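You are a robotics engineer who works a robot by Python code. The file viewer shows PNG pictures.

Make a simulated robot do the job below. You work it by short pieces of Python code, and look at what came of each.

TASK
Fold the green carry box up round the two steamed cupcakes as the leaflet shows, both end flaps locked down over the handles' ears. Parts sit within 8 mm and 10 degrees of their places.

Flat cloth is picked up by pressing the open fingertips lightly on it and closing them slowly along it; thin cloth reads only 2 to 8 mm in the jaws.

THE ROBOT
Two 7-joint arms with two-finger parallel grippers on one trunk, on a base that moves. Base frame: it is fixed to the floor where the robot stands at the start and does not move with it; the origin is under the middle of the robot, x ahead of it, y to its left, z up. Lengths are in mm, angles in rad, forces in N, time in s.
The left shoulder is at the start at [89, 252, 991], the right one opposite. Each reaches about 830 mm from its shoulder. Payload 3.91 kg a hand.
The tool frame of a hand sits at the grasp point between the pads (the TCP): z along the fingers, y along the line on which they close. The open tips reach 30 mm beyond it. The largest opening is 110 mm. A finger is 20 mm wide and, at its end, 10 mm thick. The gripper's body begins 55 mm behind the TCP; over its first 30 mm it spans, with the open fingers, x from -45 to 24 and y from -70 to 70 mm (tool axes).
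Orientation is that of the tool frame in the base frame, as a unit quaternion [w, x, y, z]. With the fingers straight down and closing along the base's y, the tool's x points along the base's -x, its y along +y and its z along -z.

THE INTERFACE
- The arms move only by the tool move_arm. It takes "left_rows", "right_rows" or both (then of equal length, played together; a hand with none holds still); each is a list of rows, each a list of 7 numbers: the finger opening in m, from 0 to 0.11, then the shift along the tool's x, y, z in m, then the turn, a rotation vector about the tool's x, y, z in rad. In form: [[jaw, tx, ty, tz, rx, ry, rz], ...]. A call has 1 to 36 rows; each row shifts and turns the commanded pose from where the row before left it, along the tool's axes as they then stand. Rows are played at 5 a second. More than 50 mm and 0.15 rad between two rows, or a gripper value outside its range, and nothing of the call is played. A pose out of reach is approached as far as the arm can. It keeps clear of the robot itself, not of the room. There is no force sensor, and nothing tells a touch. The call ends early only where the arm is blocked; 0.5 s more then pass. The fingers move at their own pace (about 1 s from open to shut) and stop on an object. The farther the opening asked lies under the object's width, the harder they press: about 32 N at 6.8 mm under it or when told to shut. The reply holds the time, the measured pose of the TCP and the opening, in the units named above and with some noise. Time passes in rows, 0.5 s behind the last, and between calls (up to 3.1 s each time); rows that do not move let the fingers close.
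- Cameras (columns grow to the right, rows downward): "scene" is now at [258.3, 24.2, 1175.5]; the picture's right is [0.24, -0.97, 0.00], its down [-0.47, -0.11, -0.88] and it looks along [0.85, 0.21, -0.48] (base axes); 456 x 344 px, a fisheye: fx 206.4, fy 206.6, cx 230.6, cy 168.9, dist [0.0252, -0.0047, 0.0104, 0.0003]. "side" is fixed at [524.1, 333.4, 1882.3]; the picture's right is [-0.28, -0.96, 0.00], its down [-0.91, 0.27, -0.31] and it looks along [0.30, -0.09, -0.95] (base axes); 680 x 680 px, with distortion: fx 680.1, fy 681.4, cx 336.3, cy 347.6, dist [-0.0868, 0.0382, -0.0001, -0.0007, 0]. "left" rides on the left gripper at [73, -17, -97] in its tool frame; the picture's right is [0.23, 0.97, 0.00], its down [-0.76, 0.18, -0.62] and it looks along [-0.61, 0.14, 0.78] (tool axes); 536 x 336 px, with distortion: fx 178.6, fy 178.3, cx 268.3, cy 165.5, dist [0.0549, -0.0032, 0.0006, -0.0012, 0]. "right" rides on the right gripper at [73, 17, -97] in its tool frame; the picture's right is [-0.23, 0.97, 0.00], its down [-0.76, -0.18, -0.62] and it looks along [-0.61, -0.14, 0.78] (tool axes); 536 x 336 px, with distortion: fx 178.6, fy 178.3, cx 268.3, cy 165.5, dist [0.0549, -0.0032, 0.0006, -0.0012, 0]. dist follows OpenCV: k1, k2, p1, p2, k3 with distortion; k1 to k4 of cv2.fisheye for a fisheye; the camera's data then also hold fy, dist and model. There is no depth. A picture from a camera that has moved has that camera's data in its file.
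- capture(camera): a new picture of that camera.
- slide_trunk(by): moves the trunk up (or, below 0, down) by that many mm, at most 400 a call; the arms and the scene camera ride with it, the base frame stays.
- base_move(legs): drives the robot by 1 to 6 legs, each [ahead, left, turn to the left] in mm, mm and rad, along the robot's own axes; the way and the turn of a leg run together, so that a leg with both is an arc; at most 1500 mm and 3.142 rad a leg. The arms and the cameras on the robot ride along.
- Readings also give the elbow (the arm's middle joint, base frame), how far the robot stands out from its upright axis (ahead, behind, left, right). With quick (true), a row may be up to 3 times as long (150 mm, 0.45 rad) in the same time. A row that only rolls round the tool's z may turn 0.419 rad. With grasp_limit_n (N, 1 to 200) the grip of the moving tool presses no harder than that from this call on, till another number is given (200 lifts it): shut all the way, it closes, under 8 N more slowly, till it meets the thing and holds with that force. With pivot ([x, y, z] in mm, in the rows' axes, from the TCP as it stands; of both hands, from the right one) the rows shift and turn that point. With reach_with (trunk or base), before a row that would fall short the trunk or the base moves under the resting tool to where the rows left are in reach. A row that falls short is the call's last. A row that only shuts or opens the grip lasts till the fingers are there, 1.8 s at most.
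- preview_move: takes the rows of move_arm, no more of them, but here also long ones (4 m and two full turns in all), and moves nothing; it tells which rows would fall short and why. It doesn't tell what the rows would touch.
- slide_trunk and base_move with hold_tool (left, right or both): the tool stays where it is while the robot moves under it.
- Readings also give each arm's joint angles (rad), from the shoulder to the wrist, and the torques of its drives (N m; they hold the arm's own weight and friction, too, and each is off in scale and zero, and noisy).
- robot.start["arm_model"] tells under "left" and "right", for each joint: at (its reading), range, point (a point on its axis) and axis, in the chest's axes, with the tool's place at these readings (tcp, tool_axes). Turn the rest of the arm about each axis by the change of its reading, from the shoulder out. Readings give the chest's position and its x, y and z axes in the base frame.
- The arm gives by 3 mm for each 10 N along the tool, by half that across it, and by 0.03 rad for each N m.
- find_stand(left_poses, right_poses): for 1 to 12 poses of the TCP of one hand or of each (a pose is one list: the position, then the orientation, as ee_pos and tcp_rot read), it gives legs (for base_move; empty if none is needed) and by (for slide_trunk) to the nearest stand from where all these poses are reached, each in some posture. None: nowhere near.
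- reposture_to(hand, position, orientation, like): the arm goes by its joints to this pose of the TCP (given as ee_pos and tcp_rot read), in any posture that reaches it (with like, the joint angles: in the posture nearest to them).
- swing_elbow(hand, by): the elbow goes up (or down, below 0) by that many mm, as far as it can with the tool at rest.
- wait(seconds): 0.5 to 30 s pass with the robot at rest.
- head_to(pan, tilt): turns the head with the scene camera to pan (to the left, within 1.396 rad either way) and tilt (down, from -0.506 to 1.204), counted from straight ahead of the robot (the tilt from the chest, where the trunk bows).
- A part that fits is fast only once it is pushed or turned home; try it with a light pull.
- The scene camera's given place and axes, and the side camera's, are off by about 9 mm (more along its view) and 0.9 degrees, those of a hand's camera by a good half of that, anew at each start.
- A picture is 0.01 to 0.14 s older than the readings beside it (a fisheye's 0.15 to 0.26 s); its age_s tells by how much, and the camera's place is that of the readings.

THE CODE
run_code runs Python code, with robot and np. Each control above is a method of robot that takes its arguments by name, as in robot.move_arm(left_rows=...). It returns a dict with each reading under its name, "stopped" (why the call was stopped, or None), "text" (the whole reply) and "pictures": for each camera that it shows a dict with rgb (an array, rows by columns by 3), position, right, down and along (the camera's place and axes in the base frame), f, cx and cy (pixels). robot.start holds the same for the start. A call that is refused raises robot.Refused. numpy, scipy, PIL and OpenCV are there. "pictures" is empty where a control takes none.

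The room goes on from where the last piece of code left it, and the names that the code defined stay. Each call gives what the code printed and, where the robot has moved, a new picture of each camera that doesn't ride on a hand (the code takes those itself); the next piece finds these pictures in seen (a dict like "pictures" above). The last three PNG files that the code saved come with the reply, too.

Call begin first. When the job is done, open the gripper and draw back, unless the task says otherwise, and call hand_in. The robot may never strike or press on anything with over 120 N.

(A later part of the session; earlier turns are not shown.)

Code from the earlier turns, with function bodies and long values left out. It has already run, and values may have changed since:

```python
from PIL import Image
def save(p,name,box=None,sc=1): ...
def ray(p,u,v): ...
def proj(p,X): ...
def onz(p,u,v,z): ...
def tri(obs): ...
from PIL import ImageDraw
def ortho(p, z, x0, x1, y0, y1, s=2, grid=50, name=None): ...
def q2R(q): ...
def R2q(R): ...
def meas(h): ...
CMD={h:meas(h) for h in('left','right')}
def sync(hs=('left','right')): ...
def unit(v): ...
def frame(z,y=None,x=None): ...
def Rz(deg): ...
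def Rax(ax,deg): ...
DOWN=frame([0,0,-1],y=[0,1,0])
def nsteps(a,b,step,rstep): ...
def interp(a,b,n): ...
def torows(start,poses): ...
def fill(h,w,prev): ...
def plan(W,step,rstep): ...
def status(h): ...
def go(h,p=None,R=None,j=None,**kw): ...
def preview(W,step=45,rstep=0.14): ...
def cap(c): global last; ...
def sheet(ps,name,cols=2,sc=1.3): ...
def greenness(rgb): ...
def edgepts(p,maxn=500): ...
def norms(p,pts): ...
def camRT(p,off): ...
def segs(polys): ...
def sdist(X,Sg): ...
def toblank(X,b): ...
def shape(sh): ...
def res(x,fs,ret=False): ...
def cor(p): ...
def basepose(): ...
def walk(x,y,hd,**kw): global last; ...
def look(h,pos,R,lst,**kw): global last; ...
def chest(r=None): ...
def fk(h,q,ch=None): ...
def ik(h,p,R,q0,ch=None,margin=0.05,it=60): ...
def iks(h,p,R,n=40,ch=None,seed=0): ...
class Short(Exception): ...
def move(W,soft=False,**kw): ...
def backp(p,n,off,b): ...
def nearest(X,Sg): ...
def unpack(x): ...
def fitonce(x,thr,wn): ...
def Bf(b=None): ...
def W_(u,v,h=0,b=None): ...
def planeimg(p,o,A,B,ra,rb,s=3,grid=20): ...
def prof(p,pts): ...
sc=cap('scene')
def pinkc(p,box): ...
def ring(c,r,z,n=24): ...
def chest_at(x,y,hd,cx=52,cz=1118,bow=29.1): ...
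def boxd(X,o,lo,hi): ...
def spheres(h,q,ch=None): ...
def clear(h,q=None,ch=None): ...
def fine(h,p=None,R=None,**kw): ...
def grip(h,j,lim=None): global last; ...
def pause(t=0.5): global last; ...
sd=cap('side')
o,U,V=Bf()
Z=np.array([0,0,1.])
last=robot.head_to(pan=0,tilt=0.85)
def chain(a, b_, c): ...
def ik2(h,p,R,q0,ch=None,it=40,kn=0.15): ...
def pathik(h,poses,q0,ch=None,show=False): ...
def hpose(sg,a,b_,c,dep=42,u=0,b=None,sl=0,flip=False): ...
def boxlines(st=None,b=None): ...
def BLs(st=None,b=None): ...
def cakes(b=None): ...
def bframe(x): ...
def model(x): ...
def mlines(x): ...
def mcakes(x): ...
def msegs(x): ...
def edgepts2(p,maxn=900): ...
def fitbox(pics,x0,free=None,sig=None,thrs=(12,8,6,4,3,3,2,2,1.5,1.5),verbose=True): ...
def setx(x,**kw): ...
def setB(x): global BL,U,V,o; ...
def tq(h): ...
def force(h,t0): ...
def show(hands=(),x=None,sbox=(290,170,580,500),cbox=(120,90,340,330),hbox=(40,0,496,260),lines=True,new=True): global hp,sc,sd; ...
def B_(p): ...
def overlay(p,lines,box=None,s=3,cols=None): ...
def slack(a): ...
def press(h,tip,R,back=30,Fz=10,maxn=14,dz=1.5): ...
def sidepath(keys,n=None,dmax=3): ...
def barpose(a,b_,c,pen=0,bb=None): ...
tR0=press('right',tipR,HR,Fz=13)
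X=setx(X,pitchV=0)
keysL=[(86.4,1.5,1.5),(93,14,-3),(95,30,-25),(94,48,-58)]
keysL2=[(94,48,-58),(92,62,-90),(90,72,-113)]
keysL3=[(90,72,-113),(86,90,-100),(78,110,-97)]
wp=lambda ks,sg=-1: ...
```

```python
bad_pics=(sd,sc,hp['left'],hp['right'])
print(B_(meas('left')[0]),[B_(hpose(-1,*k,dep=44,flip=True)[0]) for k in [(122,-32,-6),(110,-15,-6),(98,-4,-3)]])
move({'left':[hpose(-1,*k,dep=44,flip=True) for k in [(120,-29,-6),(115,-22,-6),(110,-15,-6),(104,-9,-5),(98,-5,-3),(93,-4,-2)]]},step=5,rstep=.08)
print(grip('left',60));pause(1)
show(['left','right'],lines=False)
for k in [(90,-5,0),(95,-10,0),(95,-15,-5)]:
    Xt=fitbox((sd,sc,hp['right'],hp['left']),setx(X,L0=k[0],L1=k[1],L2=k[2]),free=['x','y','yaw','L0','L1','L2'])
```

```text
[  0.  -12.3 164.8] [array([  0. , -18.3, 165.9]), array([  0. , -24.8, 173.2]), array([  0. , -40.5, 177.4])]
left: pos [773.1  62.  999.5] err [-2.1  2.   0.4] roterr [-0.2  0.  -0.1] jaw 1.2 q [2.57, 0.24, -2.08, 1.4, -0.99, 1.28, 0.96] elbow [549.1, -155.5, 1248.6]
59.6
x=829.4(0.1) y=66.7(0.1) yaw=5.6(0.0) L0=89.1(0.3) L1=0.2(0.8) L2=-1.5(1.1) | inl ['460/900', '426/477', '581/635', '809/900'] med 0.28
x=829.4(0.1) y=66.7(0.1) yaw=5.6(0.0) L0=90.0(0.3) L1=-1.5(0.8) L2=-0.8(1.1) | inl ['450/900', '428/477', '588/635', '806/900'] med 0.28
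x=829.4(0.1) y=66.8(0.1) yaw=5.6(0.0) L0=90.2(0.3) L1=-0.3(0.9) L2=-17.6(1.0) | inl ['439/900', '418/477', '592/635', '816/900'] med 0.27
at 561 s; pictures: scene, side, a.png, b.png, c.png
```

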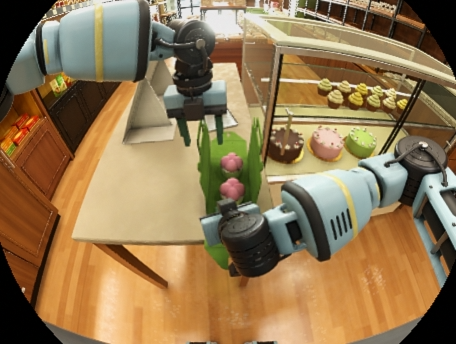

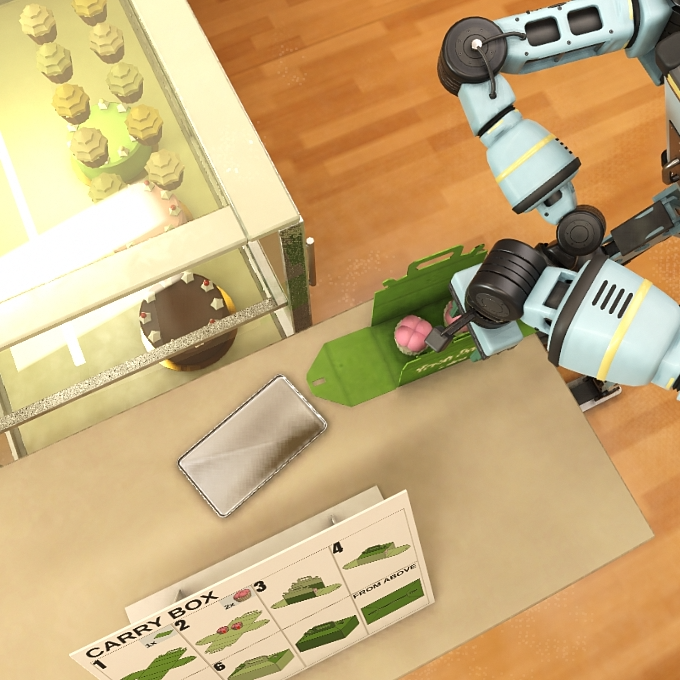

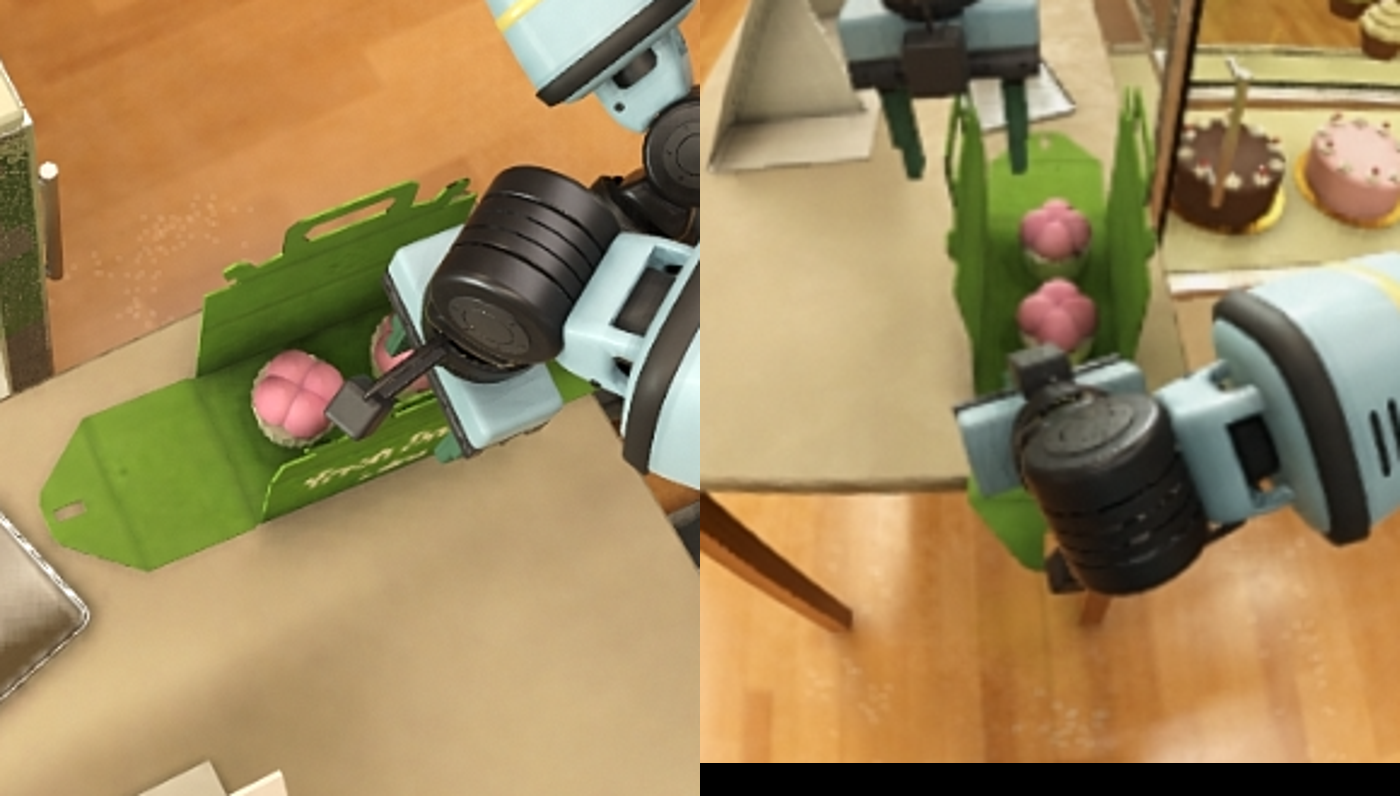

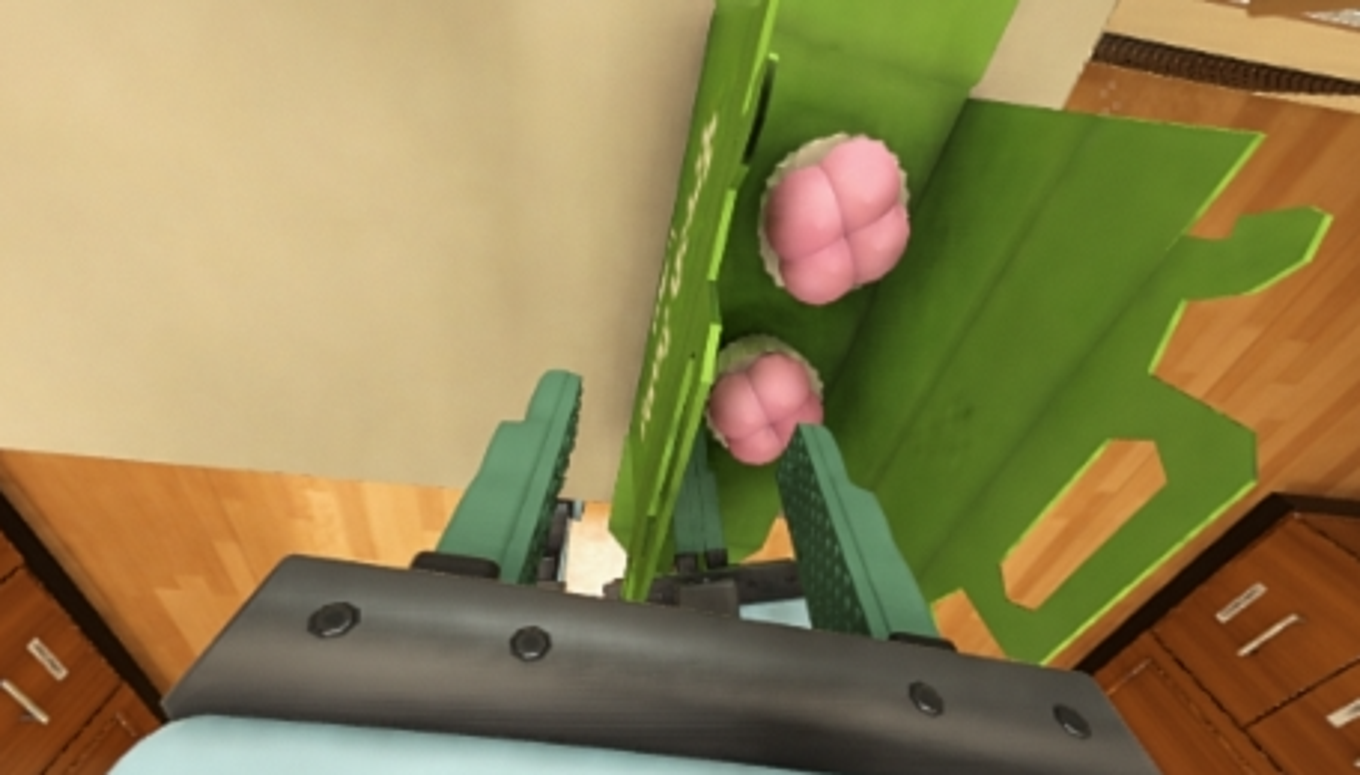

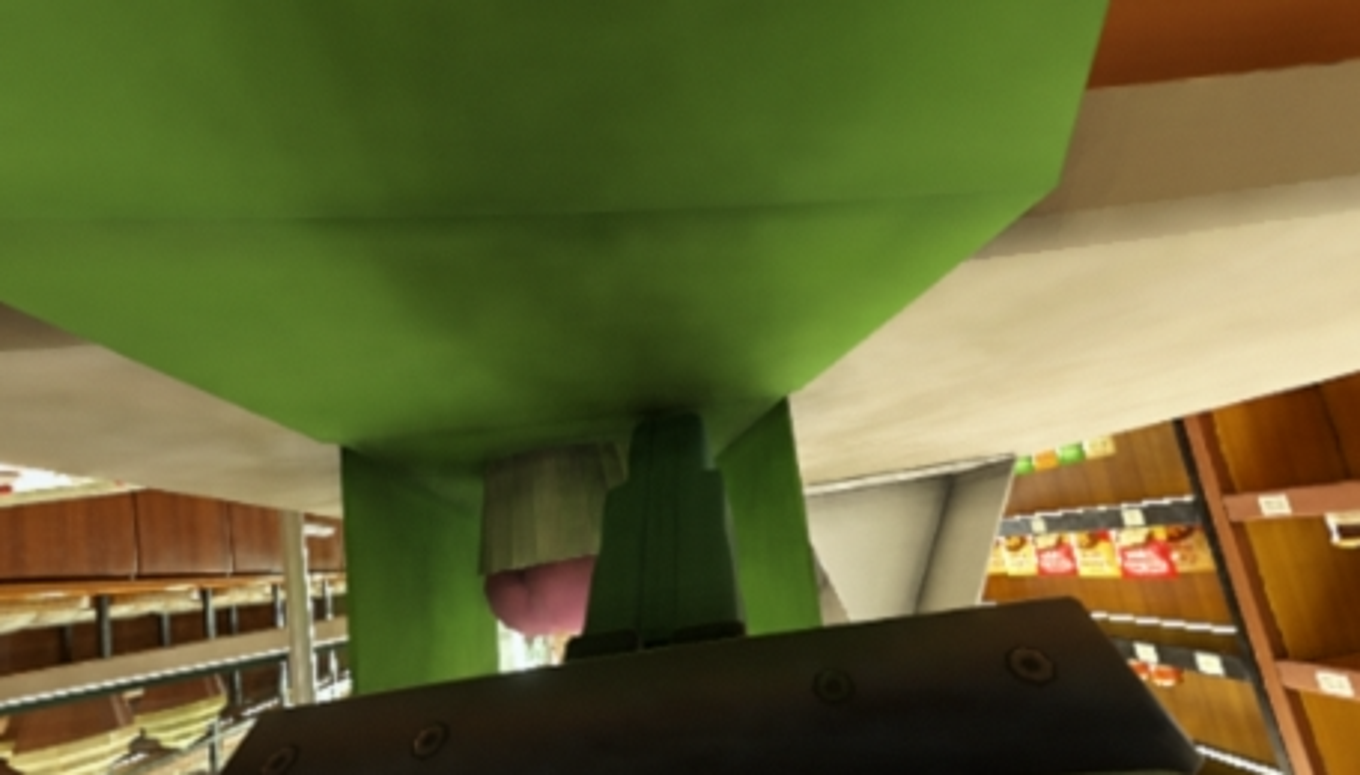

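```python
X=fitbox((sd,sc,hp['right'],hp['left']),setx(X,L0=89.5,L1=-1,L2=-1),free=['x','y','yaw','L0','L1','L2']);setB(X)
DF=Rz(X[2]+270)@DOWN
go('left',CMD['left'][0]+Z*62,step=20)
go('left',W_(-30,10,240),DF,step=20)
show(['left'],lines=False)
X=fitbox((sd,sc,hp['left']),X,free=['x','y','yaw','L0','L1','L2','R0','R1','R2']);setB(X)
def cakeplane(p,h=37,s=5):
    im=Image.fromarray(planeimg(cor(p),o+Z*h,V,U,(-70,70),(-100,100),s,10));d=ImageDraw.Draw(im)
    for u in(44.5,-44.5): d.ellipse([(70-31.5)*s,(100-u-31.5)*s,(70+31.5)*s,(100-u+31.5)*s],outline='red')
    return np.array(im)
sheet([cakeplane(hp['left']),cakeplane(sc)],'c.png',2,1)
```

```text
x=829.4(0.1) y=66.7(0.1) yaw=5.6(0.0) L0=89.0(0.3) L1=0.6(0.7) L2=-1.7(1.0) | inl ['461/900', '425/477', '580/635', '810/900'] med 0.28
left: pos [ 772.9   61.3 1063.6] err [-2.3  1.3  2.5] roterr [-0.1  0.2 -0.1] jaw 59.6 q [2.66, 0.23, -2.04, 1.32, -0.92, 1.39, 0.92] elbow [552.7, -165.2, 1277.9]
left: pos [ 840.5   39.5 1060.8] err [-1.8  1.6 -0.2] roterr [-0.2 -0.3 -0.2] jaw 59.6 q [2.66, 0.07, -2.01, 1.29, -0.9, 1.41, 1.04] elbow [607.4, -160.2, 1277.5]
x=829.7(0.2) y=66.3(0.2) yaw=5.9(0.1) L0=86.0(0.3) L1=9.0(0.8) L2=-9.5(0.7) R0=87.6(0.4) R1=0.1(1.0) R2=-0.1(0.8) | inl ['453/900', '372/441', '860/900'] med 0.24
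at 563 s; pictures: scene, side, a.png, b.png, c.png
```

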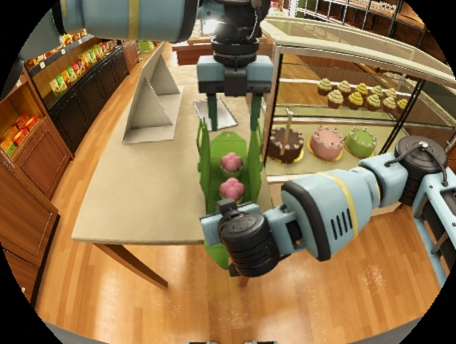

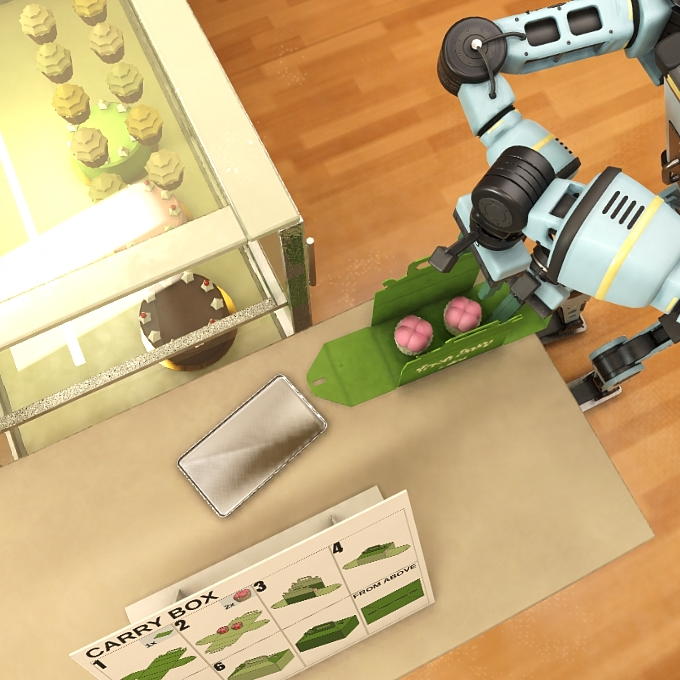

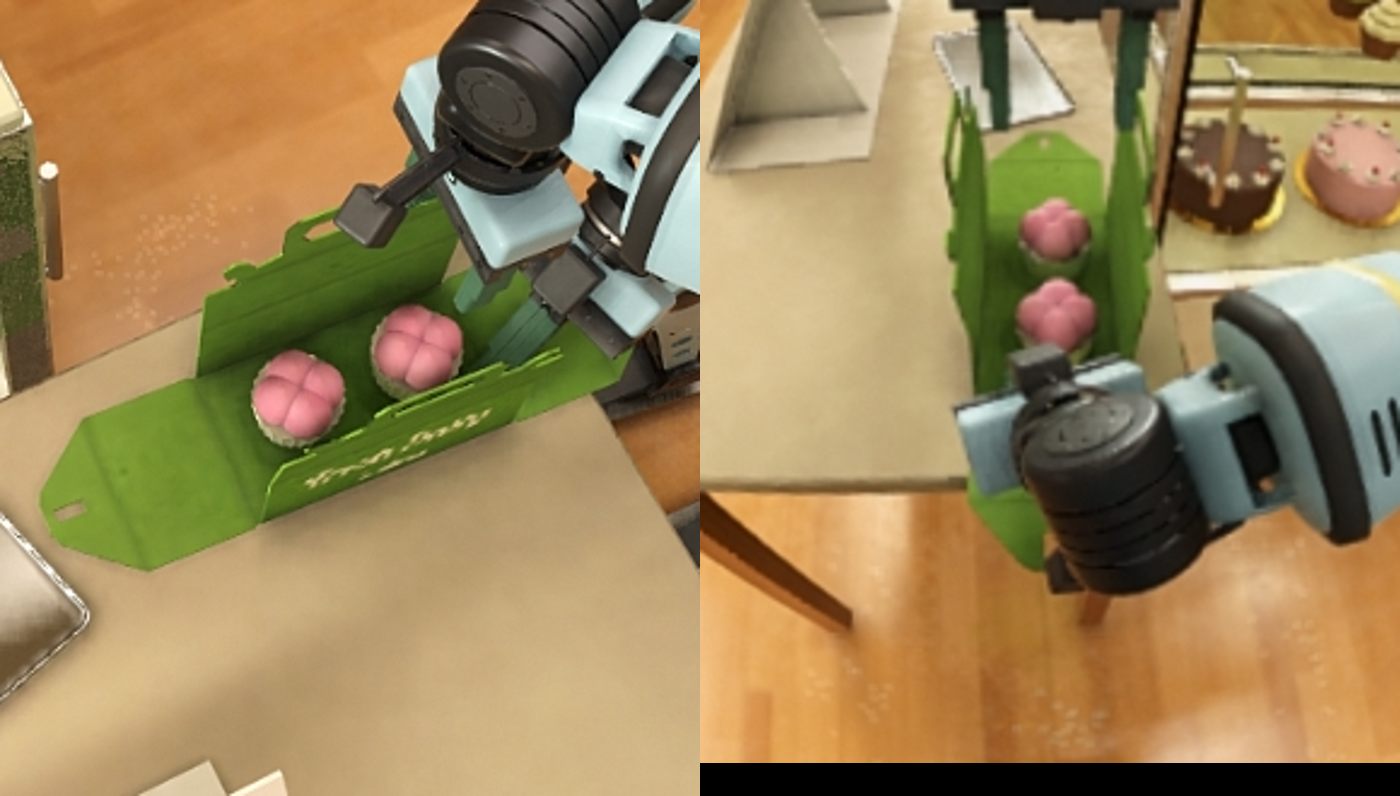

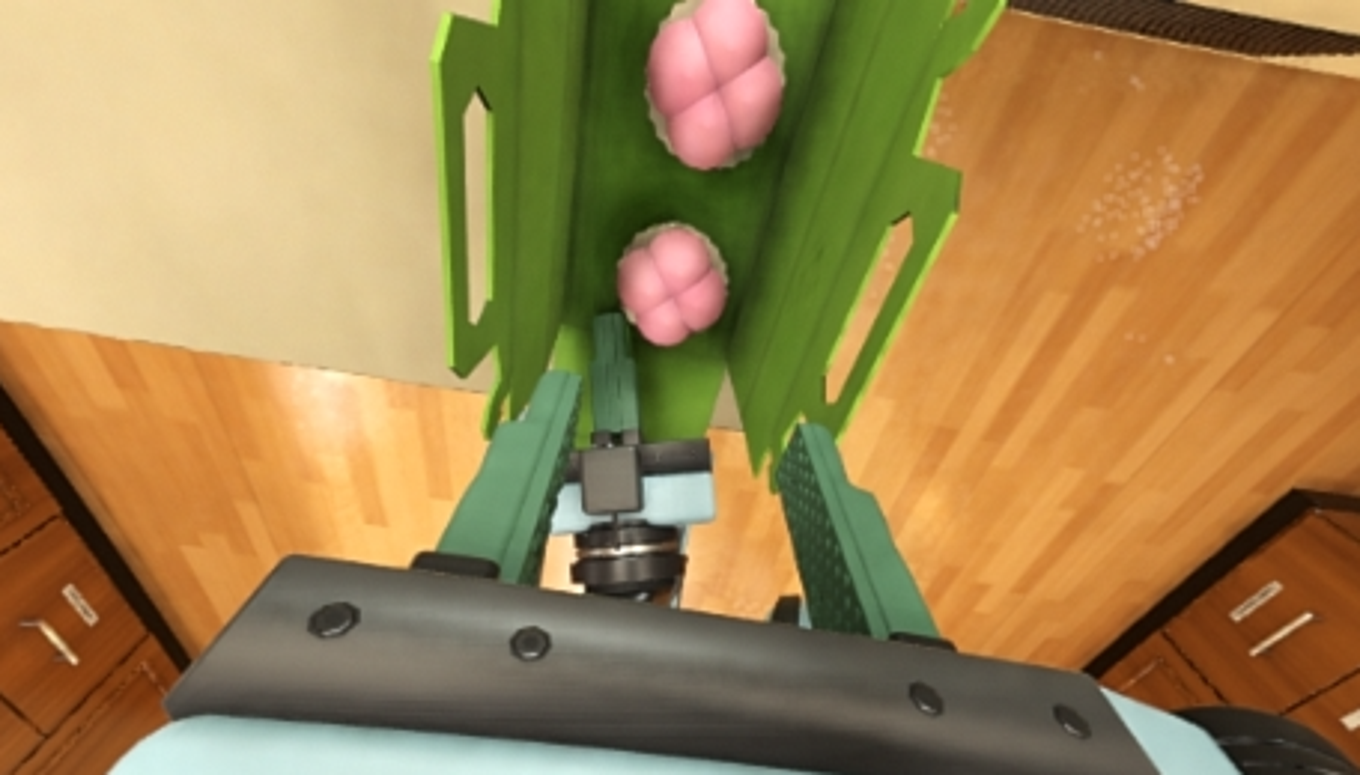

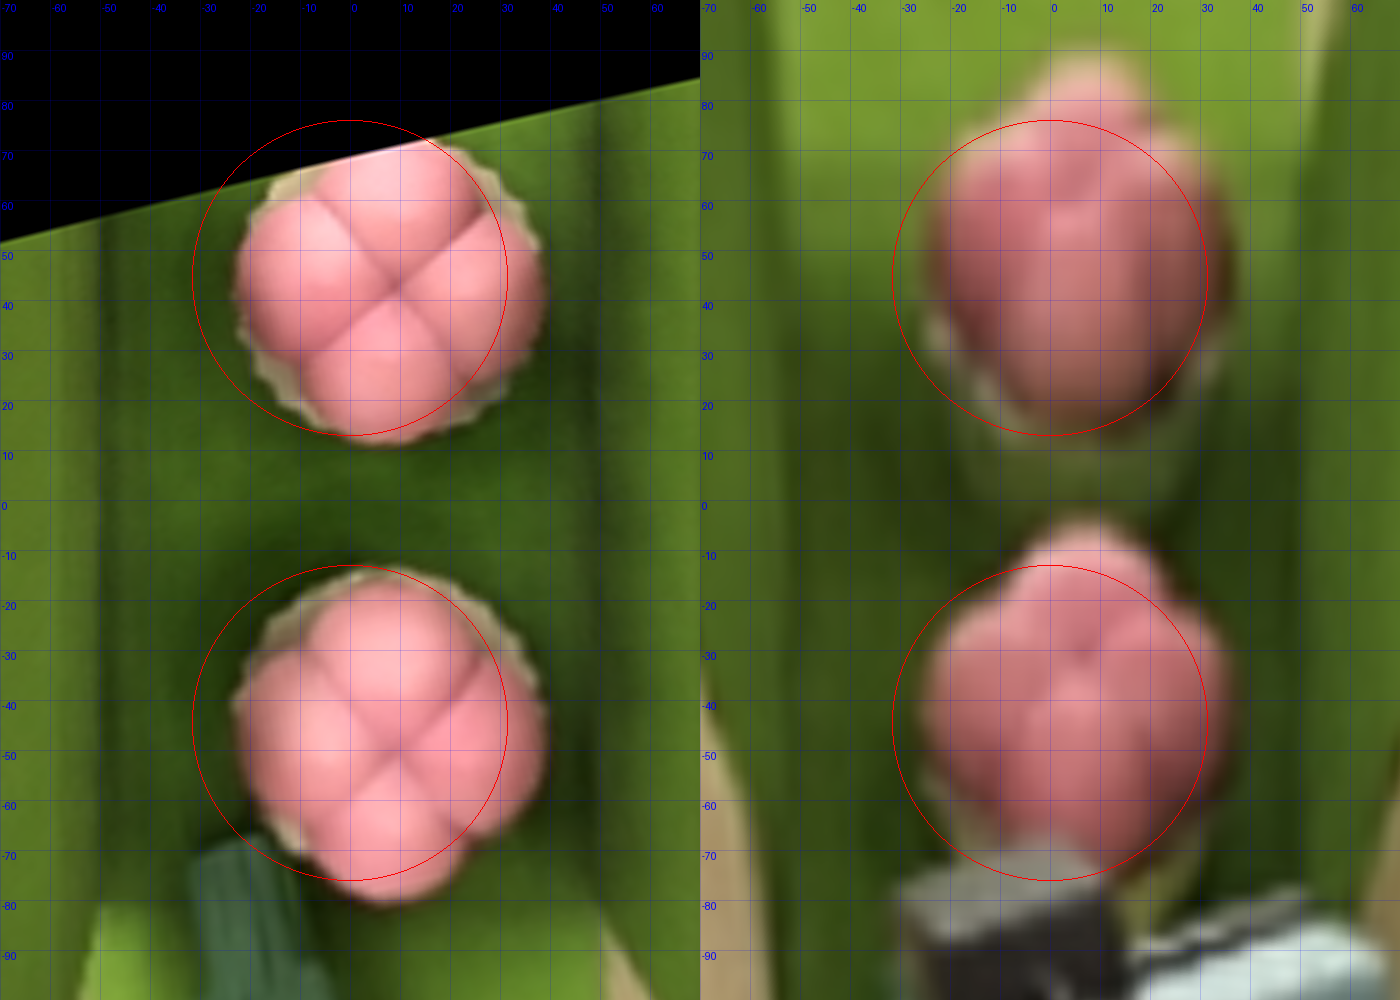

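```python
X=setx(X,L0=89,L1=0,L2=-1)
go('left',*hpose(1,87.5,0,0,dep=44+60,flip=True),j=50,step=20)
go('left',*hpose(1,87.5,0,0,dep=44,flip=True),step=15)
print(grip('left',0,25));pause(.5)
move({'left':wp([(87.5,0,0),(100,4,-4),(108,5,-9)],1)},step=10,rstep=.08)
ims=[]
def peek():
    p=cap('right');return overlay(p,[ring(W_(-44.5,0),31.5,858),ring(W_(-44.5,0),24,822)],(130,120,290,230),4.2)
ims.append(peek())
for k in [(111,5,-11),(113,5,-12.5)]:
    move({'left':[hpose(1,*k,dep=44,flip=True)]},step=2.5,rstep=.08);ims.append(peek())
sheet(ims,'a.png',2,1)
```

```text
left: pos [ 895.4   74.2 1059. ] err [-0.7  1.1 -0.1] roterr [-0.1 -0.1  0. ] jaw 49.6 q [2.53, -0.16, -1.93, 0.88, -0.97, 1.58, 0.96] elbow [684.5, -144.3, 1241.8]
left: pos [891.7  73.9 998.8] err [-1.8  1.  -0.3] roterr [-0.1 -0.1  0. ] jaw 49.6 q [2.46, -0.13, -1.97, 0.99, -1.03, 1.47, 1.01] elbow [675.9, -133.7, 1215.6]
1.7
left: pos [826.8  67.3 989.9] err [-2.4  1.   0.2] roterr [-0.1 -0.   0.1] jaw 1.4 q [2.44, 0.24, -1.91, 1.37, -1.04, 1.2, 1.01] elbow [550.0, -138.0, 1210.1]
left: pos [821.7  65.5 989. ] err [-0.2 -0.   2.1] roterr [ 0.   0.2 -0.2] jaw 1.4 q [2.43, 0.26, -1.91, 1.39, -1.05, 1.18, 1.01] elbow [541.5, -141.8, 1211.2]
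left: pos [816.9  66.8 986. ] err [-0.4  1.7  1.1] roterr [-0.5  0.2 -0.2] jaw 1.4 q [2.43, 0.29, -1.91, 1.41, -1.05, 1.17, 1.0] elbow [533.6, -139.5, 1207.8]
at 573 s; pictures: scene, side, a.png
```

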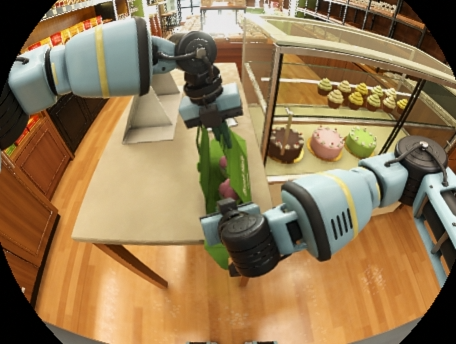

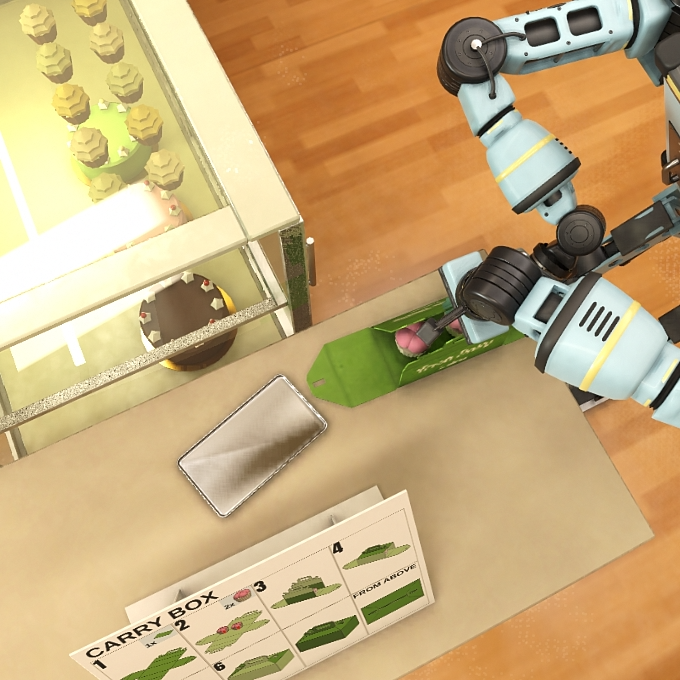

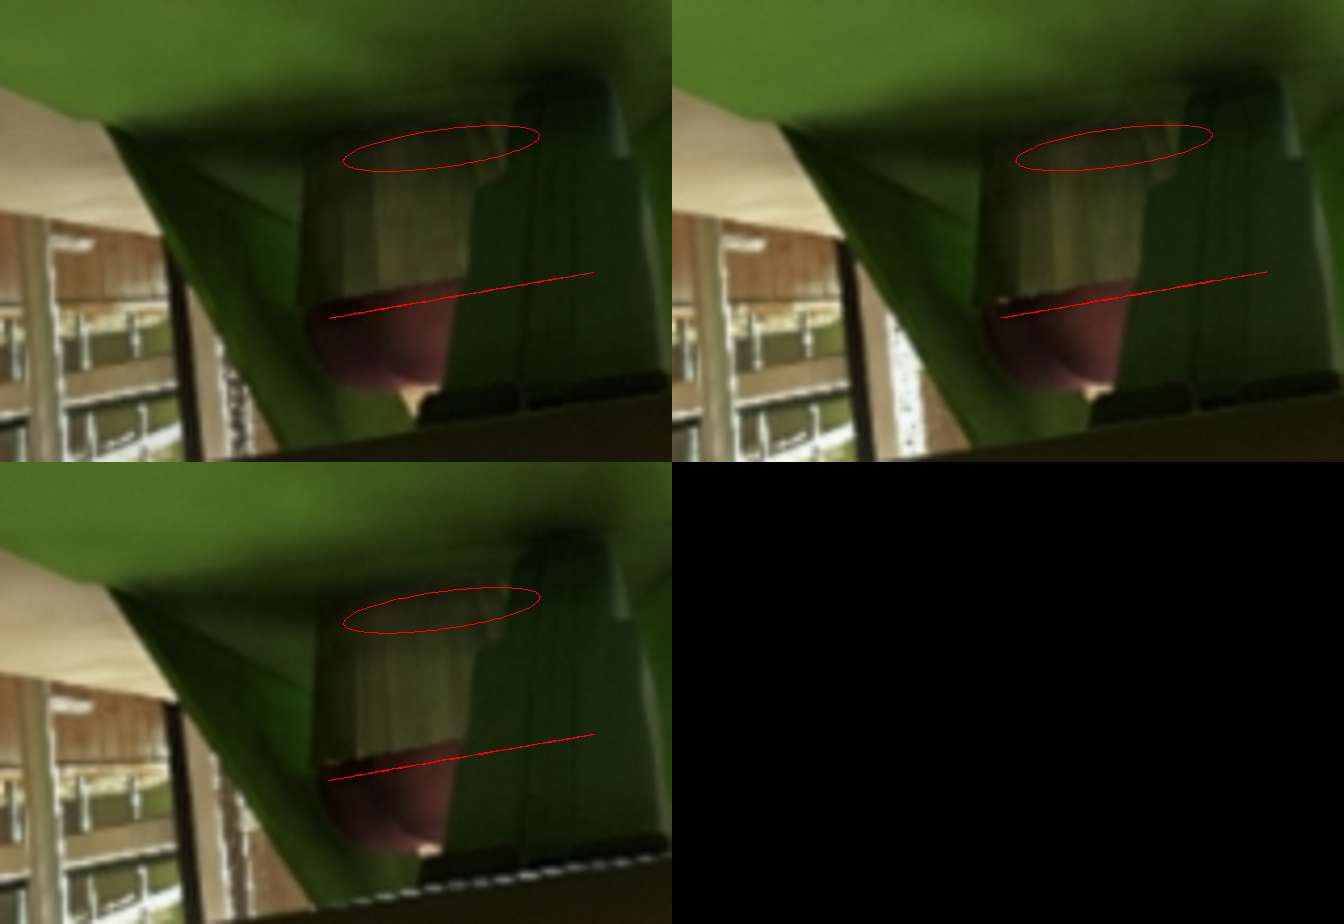

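```python
ims=[]
for k in [(114.5,5,-13.5),(115.7,5,-14.5)]:
    move({'left':[hpose(1,*k,dep=44,flip=True)]},step=1.5,rstep=.08);ims.append(peek())
pause(12)
move({'left':wp([(115.7,5,-14.5),(100,2,-4),(90,0,0)],1)},step=10,rstep=.08)
print(grip('left',60));pause(1)
ims.append(peek())
sheet(ims,'b.png',2,1)
go('left',CMD['left'][0]+Z*62,step=20)
go('left',W_(-5,10,240),DF,step=20)
sd=cap('side');sc=cap('scene');hp={'left':cap('left')}
X=fitbox((sd,sc,hp['left']),setx(X,R0=90),free=['x','y','yaw','L0','L1','L2','R0','R1','R2']);setB(X)
sheet([cakeplane(hp['left']),cakeplane(sc)],'c.png',2,1)
```

```text
left: pos [813.8  66.  984.1] err [0.  1.3 0.8] roterr [-0.2  0.3 -0.3] jaw 1.4 q [2.42, 0.3, -1.91, 1.41, -1.05, 1.16, 1.0] elbow [529.2, -138.8, 1207.3]
left: pos [811.   66.1 982.3] err [-0.1  1.7  0.4] roterr [-0.1  0.2 -0.3] jaw 1.4 q [2.42, 0.31, -1.91, 1.42, -1.06, 1.16, 1.0] elbow [529.0, -141.4, 1206.1]
left: pos [885.2  73.  998.7] err [-0.5  0.9 -0.6] roterr [-0.1 -0.1 -0.2] jaw 1.4 q [2.45, -0.08, -1.94, 1.05, -1.04, 1.43, 1.03] elbow [654.2, -131.3, 1219.1]
59.4
left: pos [ 884.9   73.2 1064.8] err [-0.8  1.1  3.5] roterr [-0.   0.2 -0.5] jaw 59.4 q [2.53, -0.09, -1.89, 0.96, -1.0, 1.56, 0.99] elbow [662.3, -141.8, 1241.2]
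left: pos [ 838.1   62.7 1063.7] err [-2.1  0.3  2.7] roterr [-0.2 -0.1  0. ] jaw 59.4 q [2.56, 0.06, -1.89, 1.16, -1.02, 1.52, 1.01] elbow [612.4, -144.6, 1252.9]
x=828.5(0.2) y=67.7(0.1) yaw=6.1(0.1) L0=87.0(0.3) L1=4.7(0.8) L2=-6.5(0.8) R0=90.0(0.4) R1=0.3(0.9) R2=-0.3(0.7) | inl ['399/900', '387/458', '877/900'] med 0.21
at 593 s; pictures: scene, side, b.png, c.png
```

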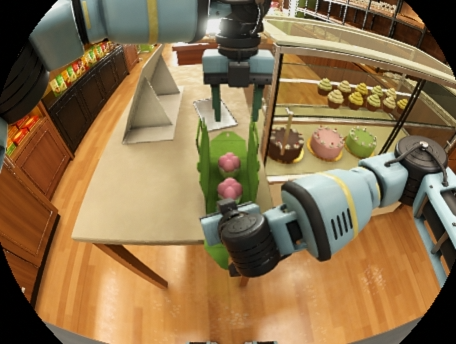

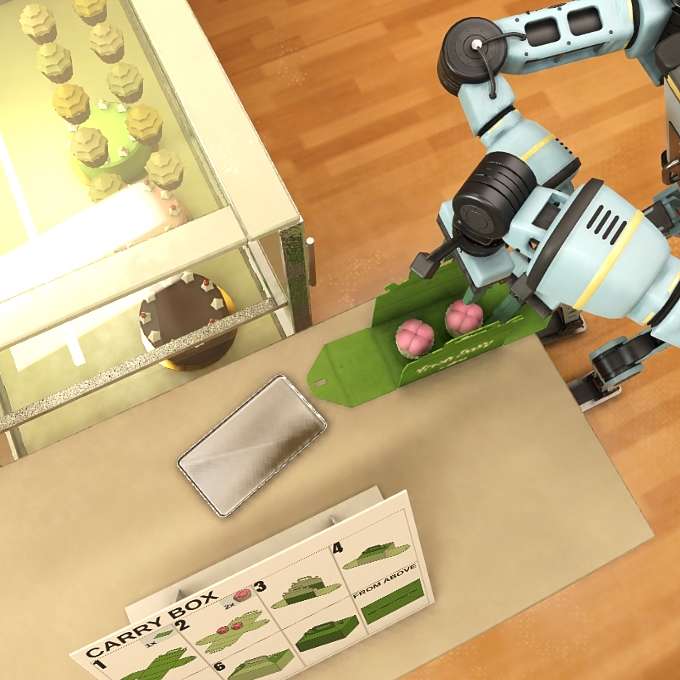

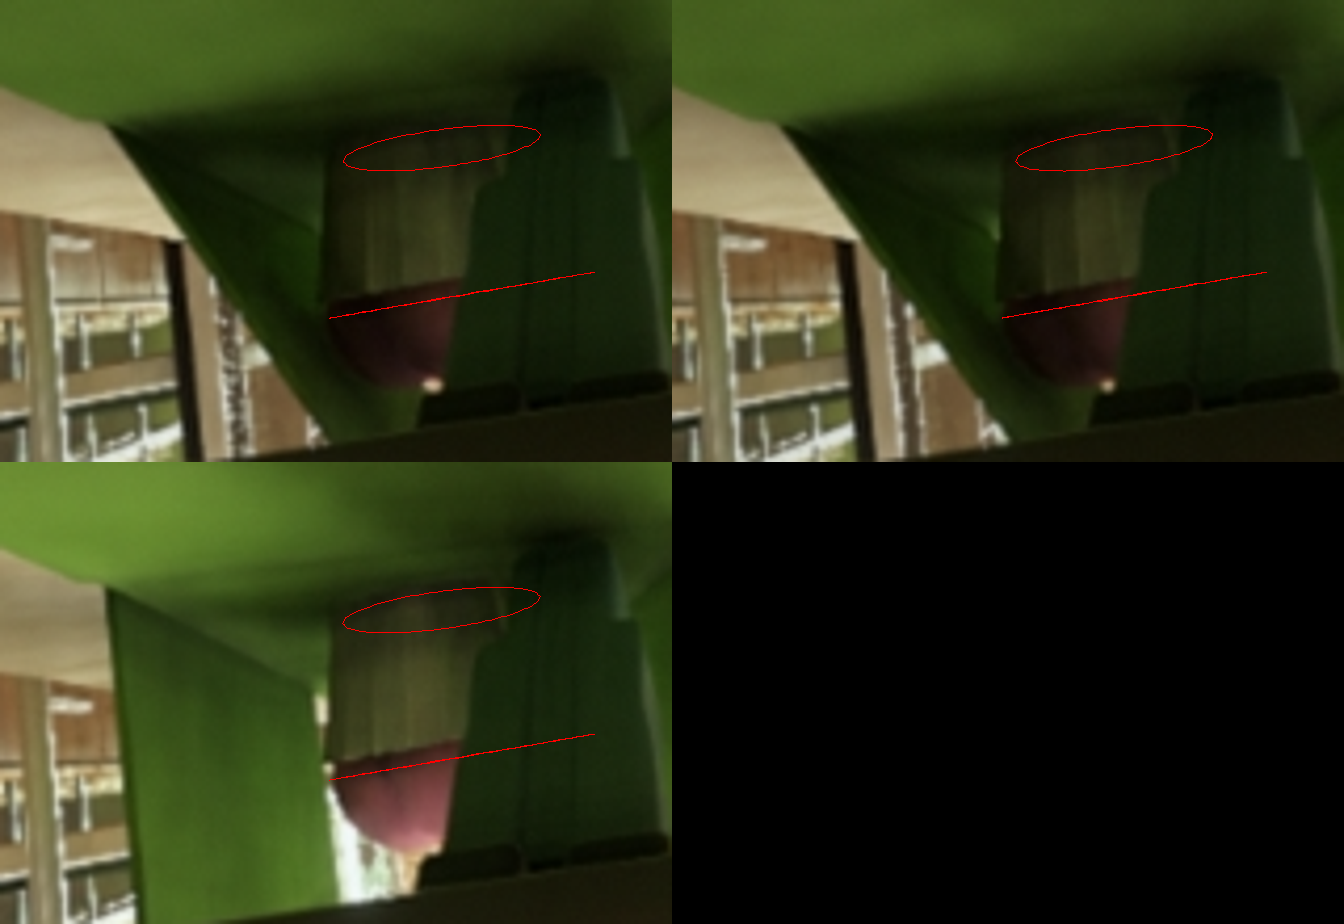

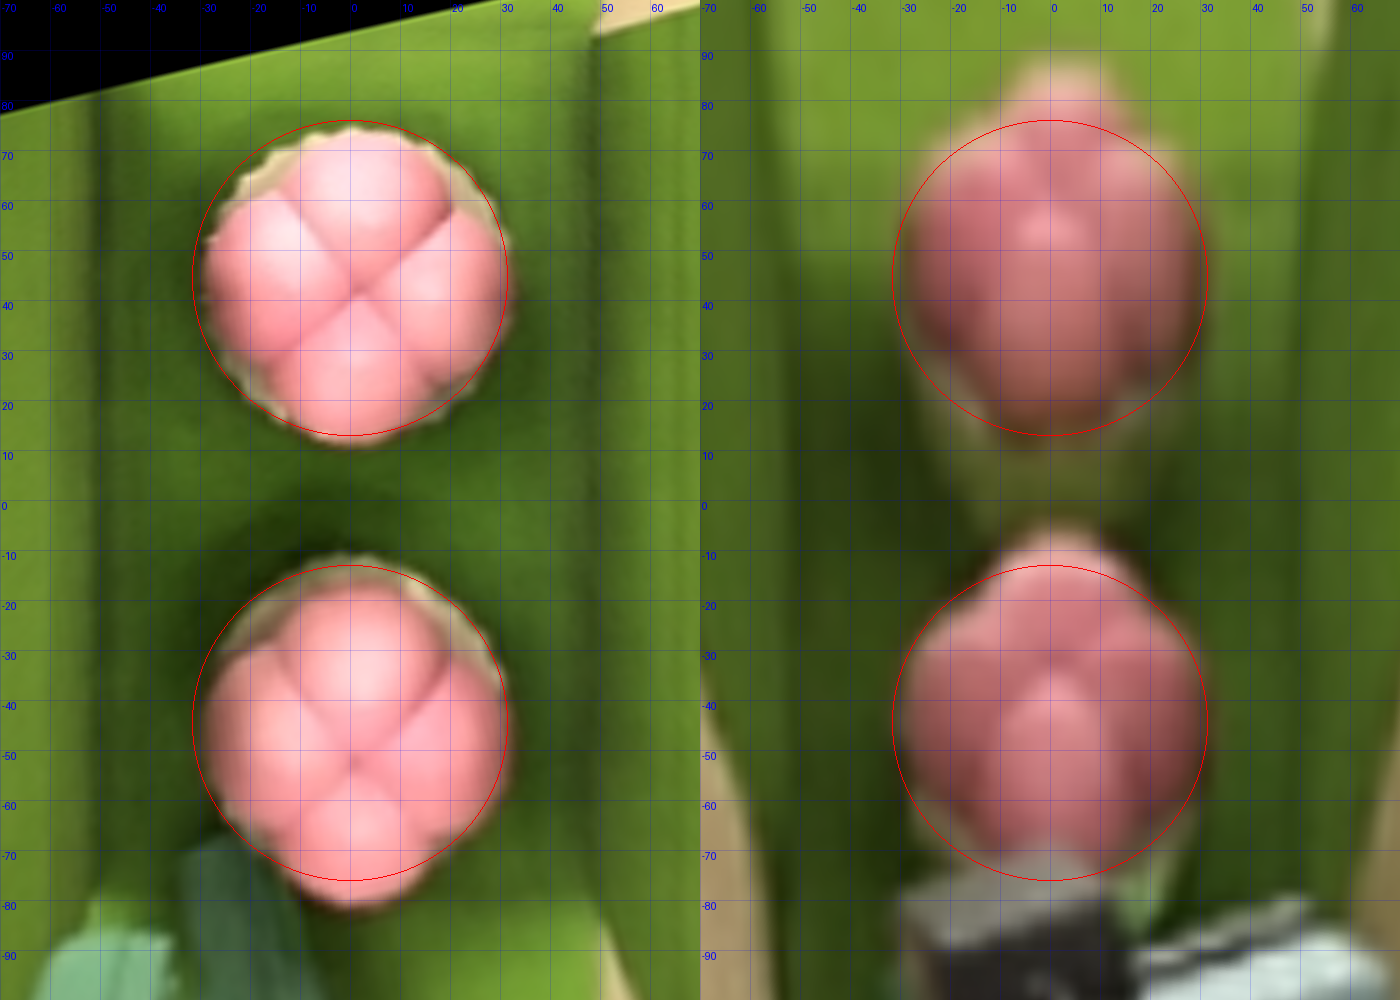

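```python
X=setx(X,L0=89,L1=0,L2=-1)
go('left',*hpose(1,90,0,0,dep=44+60,flip=True),j=40,step=20)
go('left',*hpose(1,90,0,0,dep=9,flip=True),step=15)
e0=meas('left')[0]-CMD['left'][0]
print(grip('left',0,25));pause(.5)
def wpd(ks,sg,dep): return [hpose(sg,*k,dep=dep,flip=True) for k in sidepath(ks,dmax=2.5)]
move({'left':wpd([(90,0,0),(90,14,0),(84,28,0),(77,43,0)],1,9)},step=10,rstep=.08)
print('right force',force('right',tR0))
show(['left','right'],lines=False)
Xt=fitbox((sd,sc,hp['left']),setx(X,R0=77,R1=43,R2=0),free=['x','y','yaw','R0','R1'],thrs=(5,4,3,3,2,2,1.5))
show(['left','right'],x=Xt,new=False)
```

```text
left: pos [ 882.8   73.6 1060. ] err [-1.7 -0.1  0.7] roterr [-0.1 -0.2  0.1] jaw 40.5 q [2.52, -0.09, -1.88, 0.96, -1.02, 1.56, 0.99] elbow [662.4, -138.2, 1237.3]
left: pos [883.4  73.7 965.4] err [-1.1  0.   1.1] roterr [-0.1 -0.2  0.1] jaw 40.5 q [2.4, -0.07, -1.97, 1.08, -1.08, 1.38, 1.05] elbow [650.9, -125.6, 1201.4]
1.9
left: pos [869.7  73.2 954.7] err [-1.1  1.   1. ] roterr [ 0.5  0.2 -0.2] jaw 1.9 q [2.27, 0.27, -1.84, 1.4, -1.07, 0.95, 0.99] elbow [539.7, -128.9, 1167.3]
right force [  0.5  -1.4 -12.8]
x=827.9(0.1) y=68.1(0.2) yaw=6.2(0.1) R0=78.4(0.2) R1=40.1(0.3) | inl ['386/900', '229/267', '475/679'] med 0.30
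at 602 s; pictures: scene, side, a.png, b.png, c.png
```

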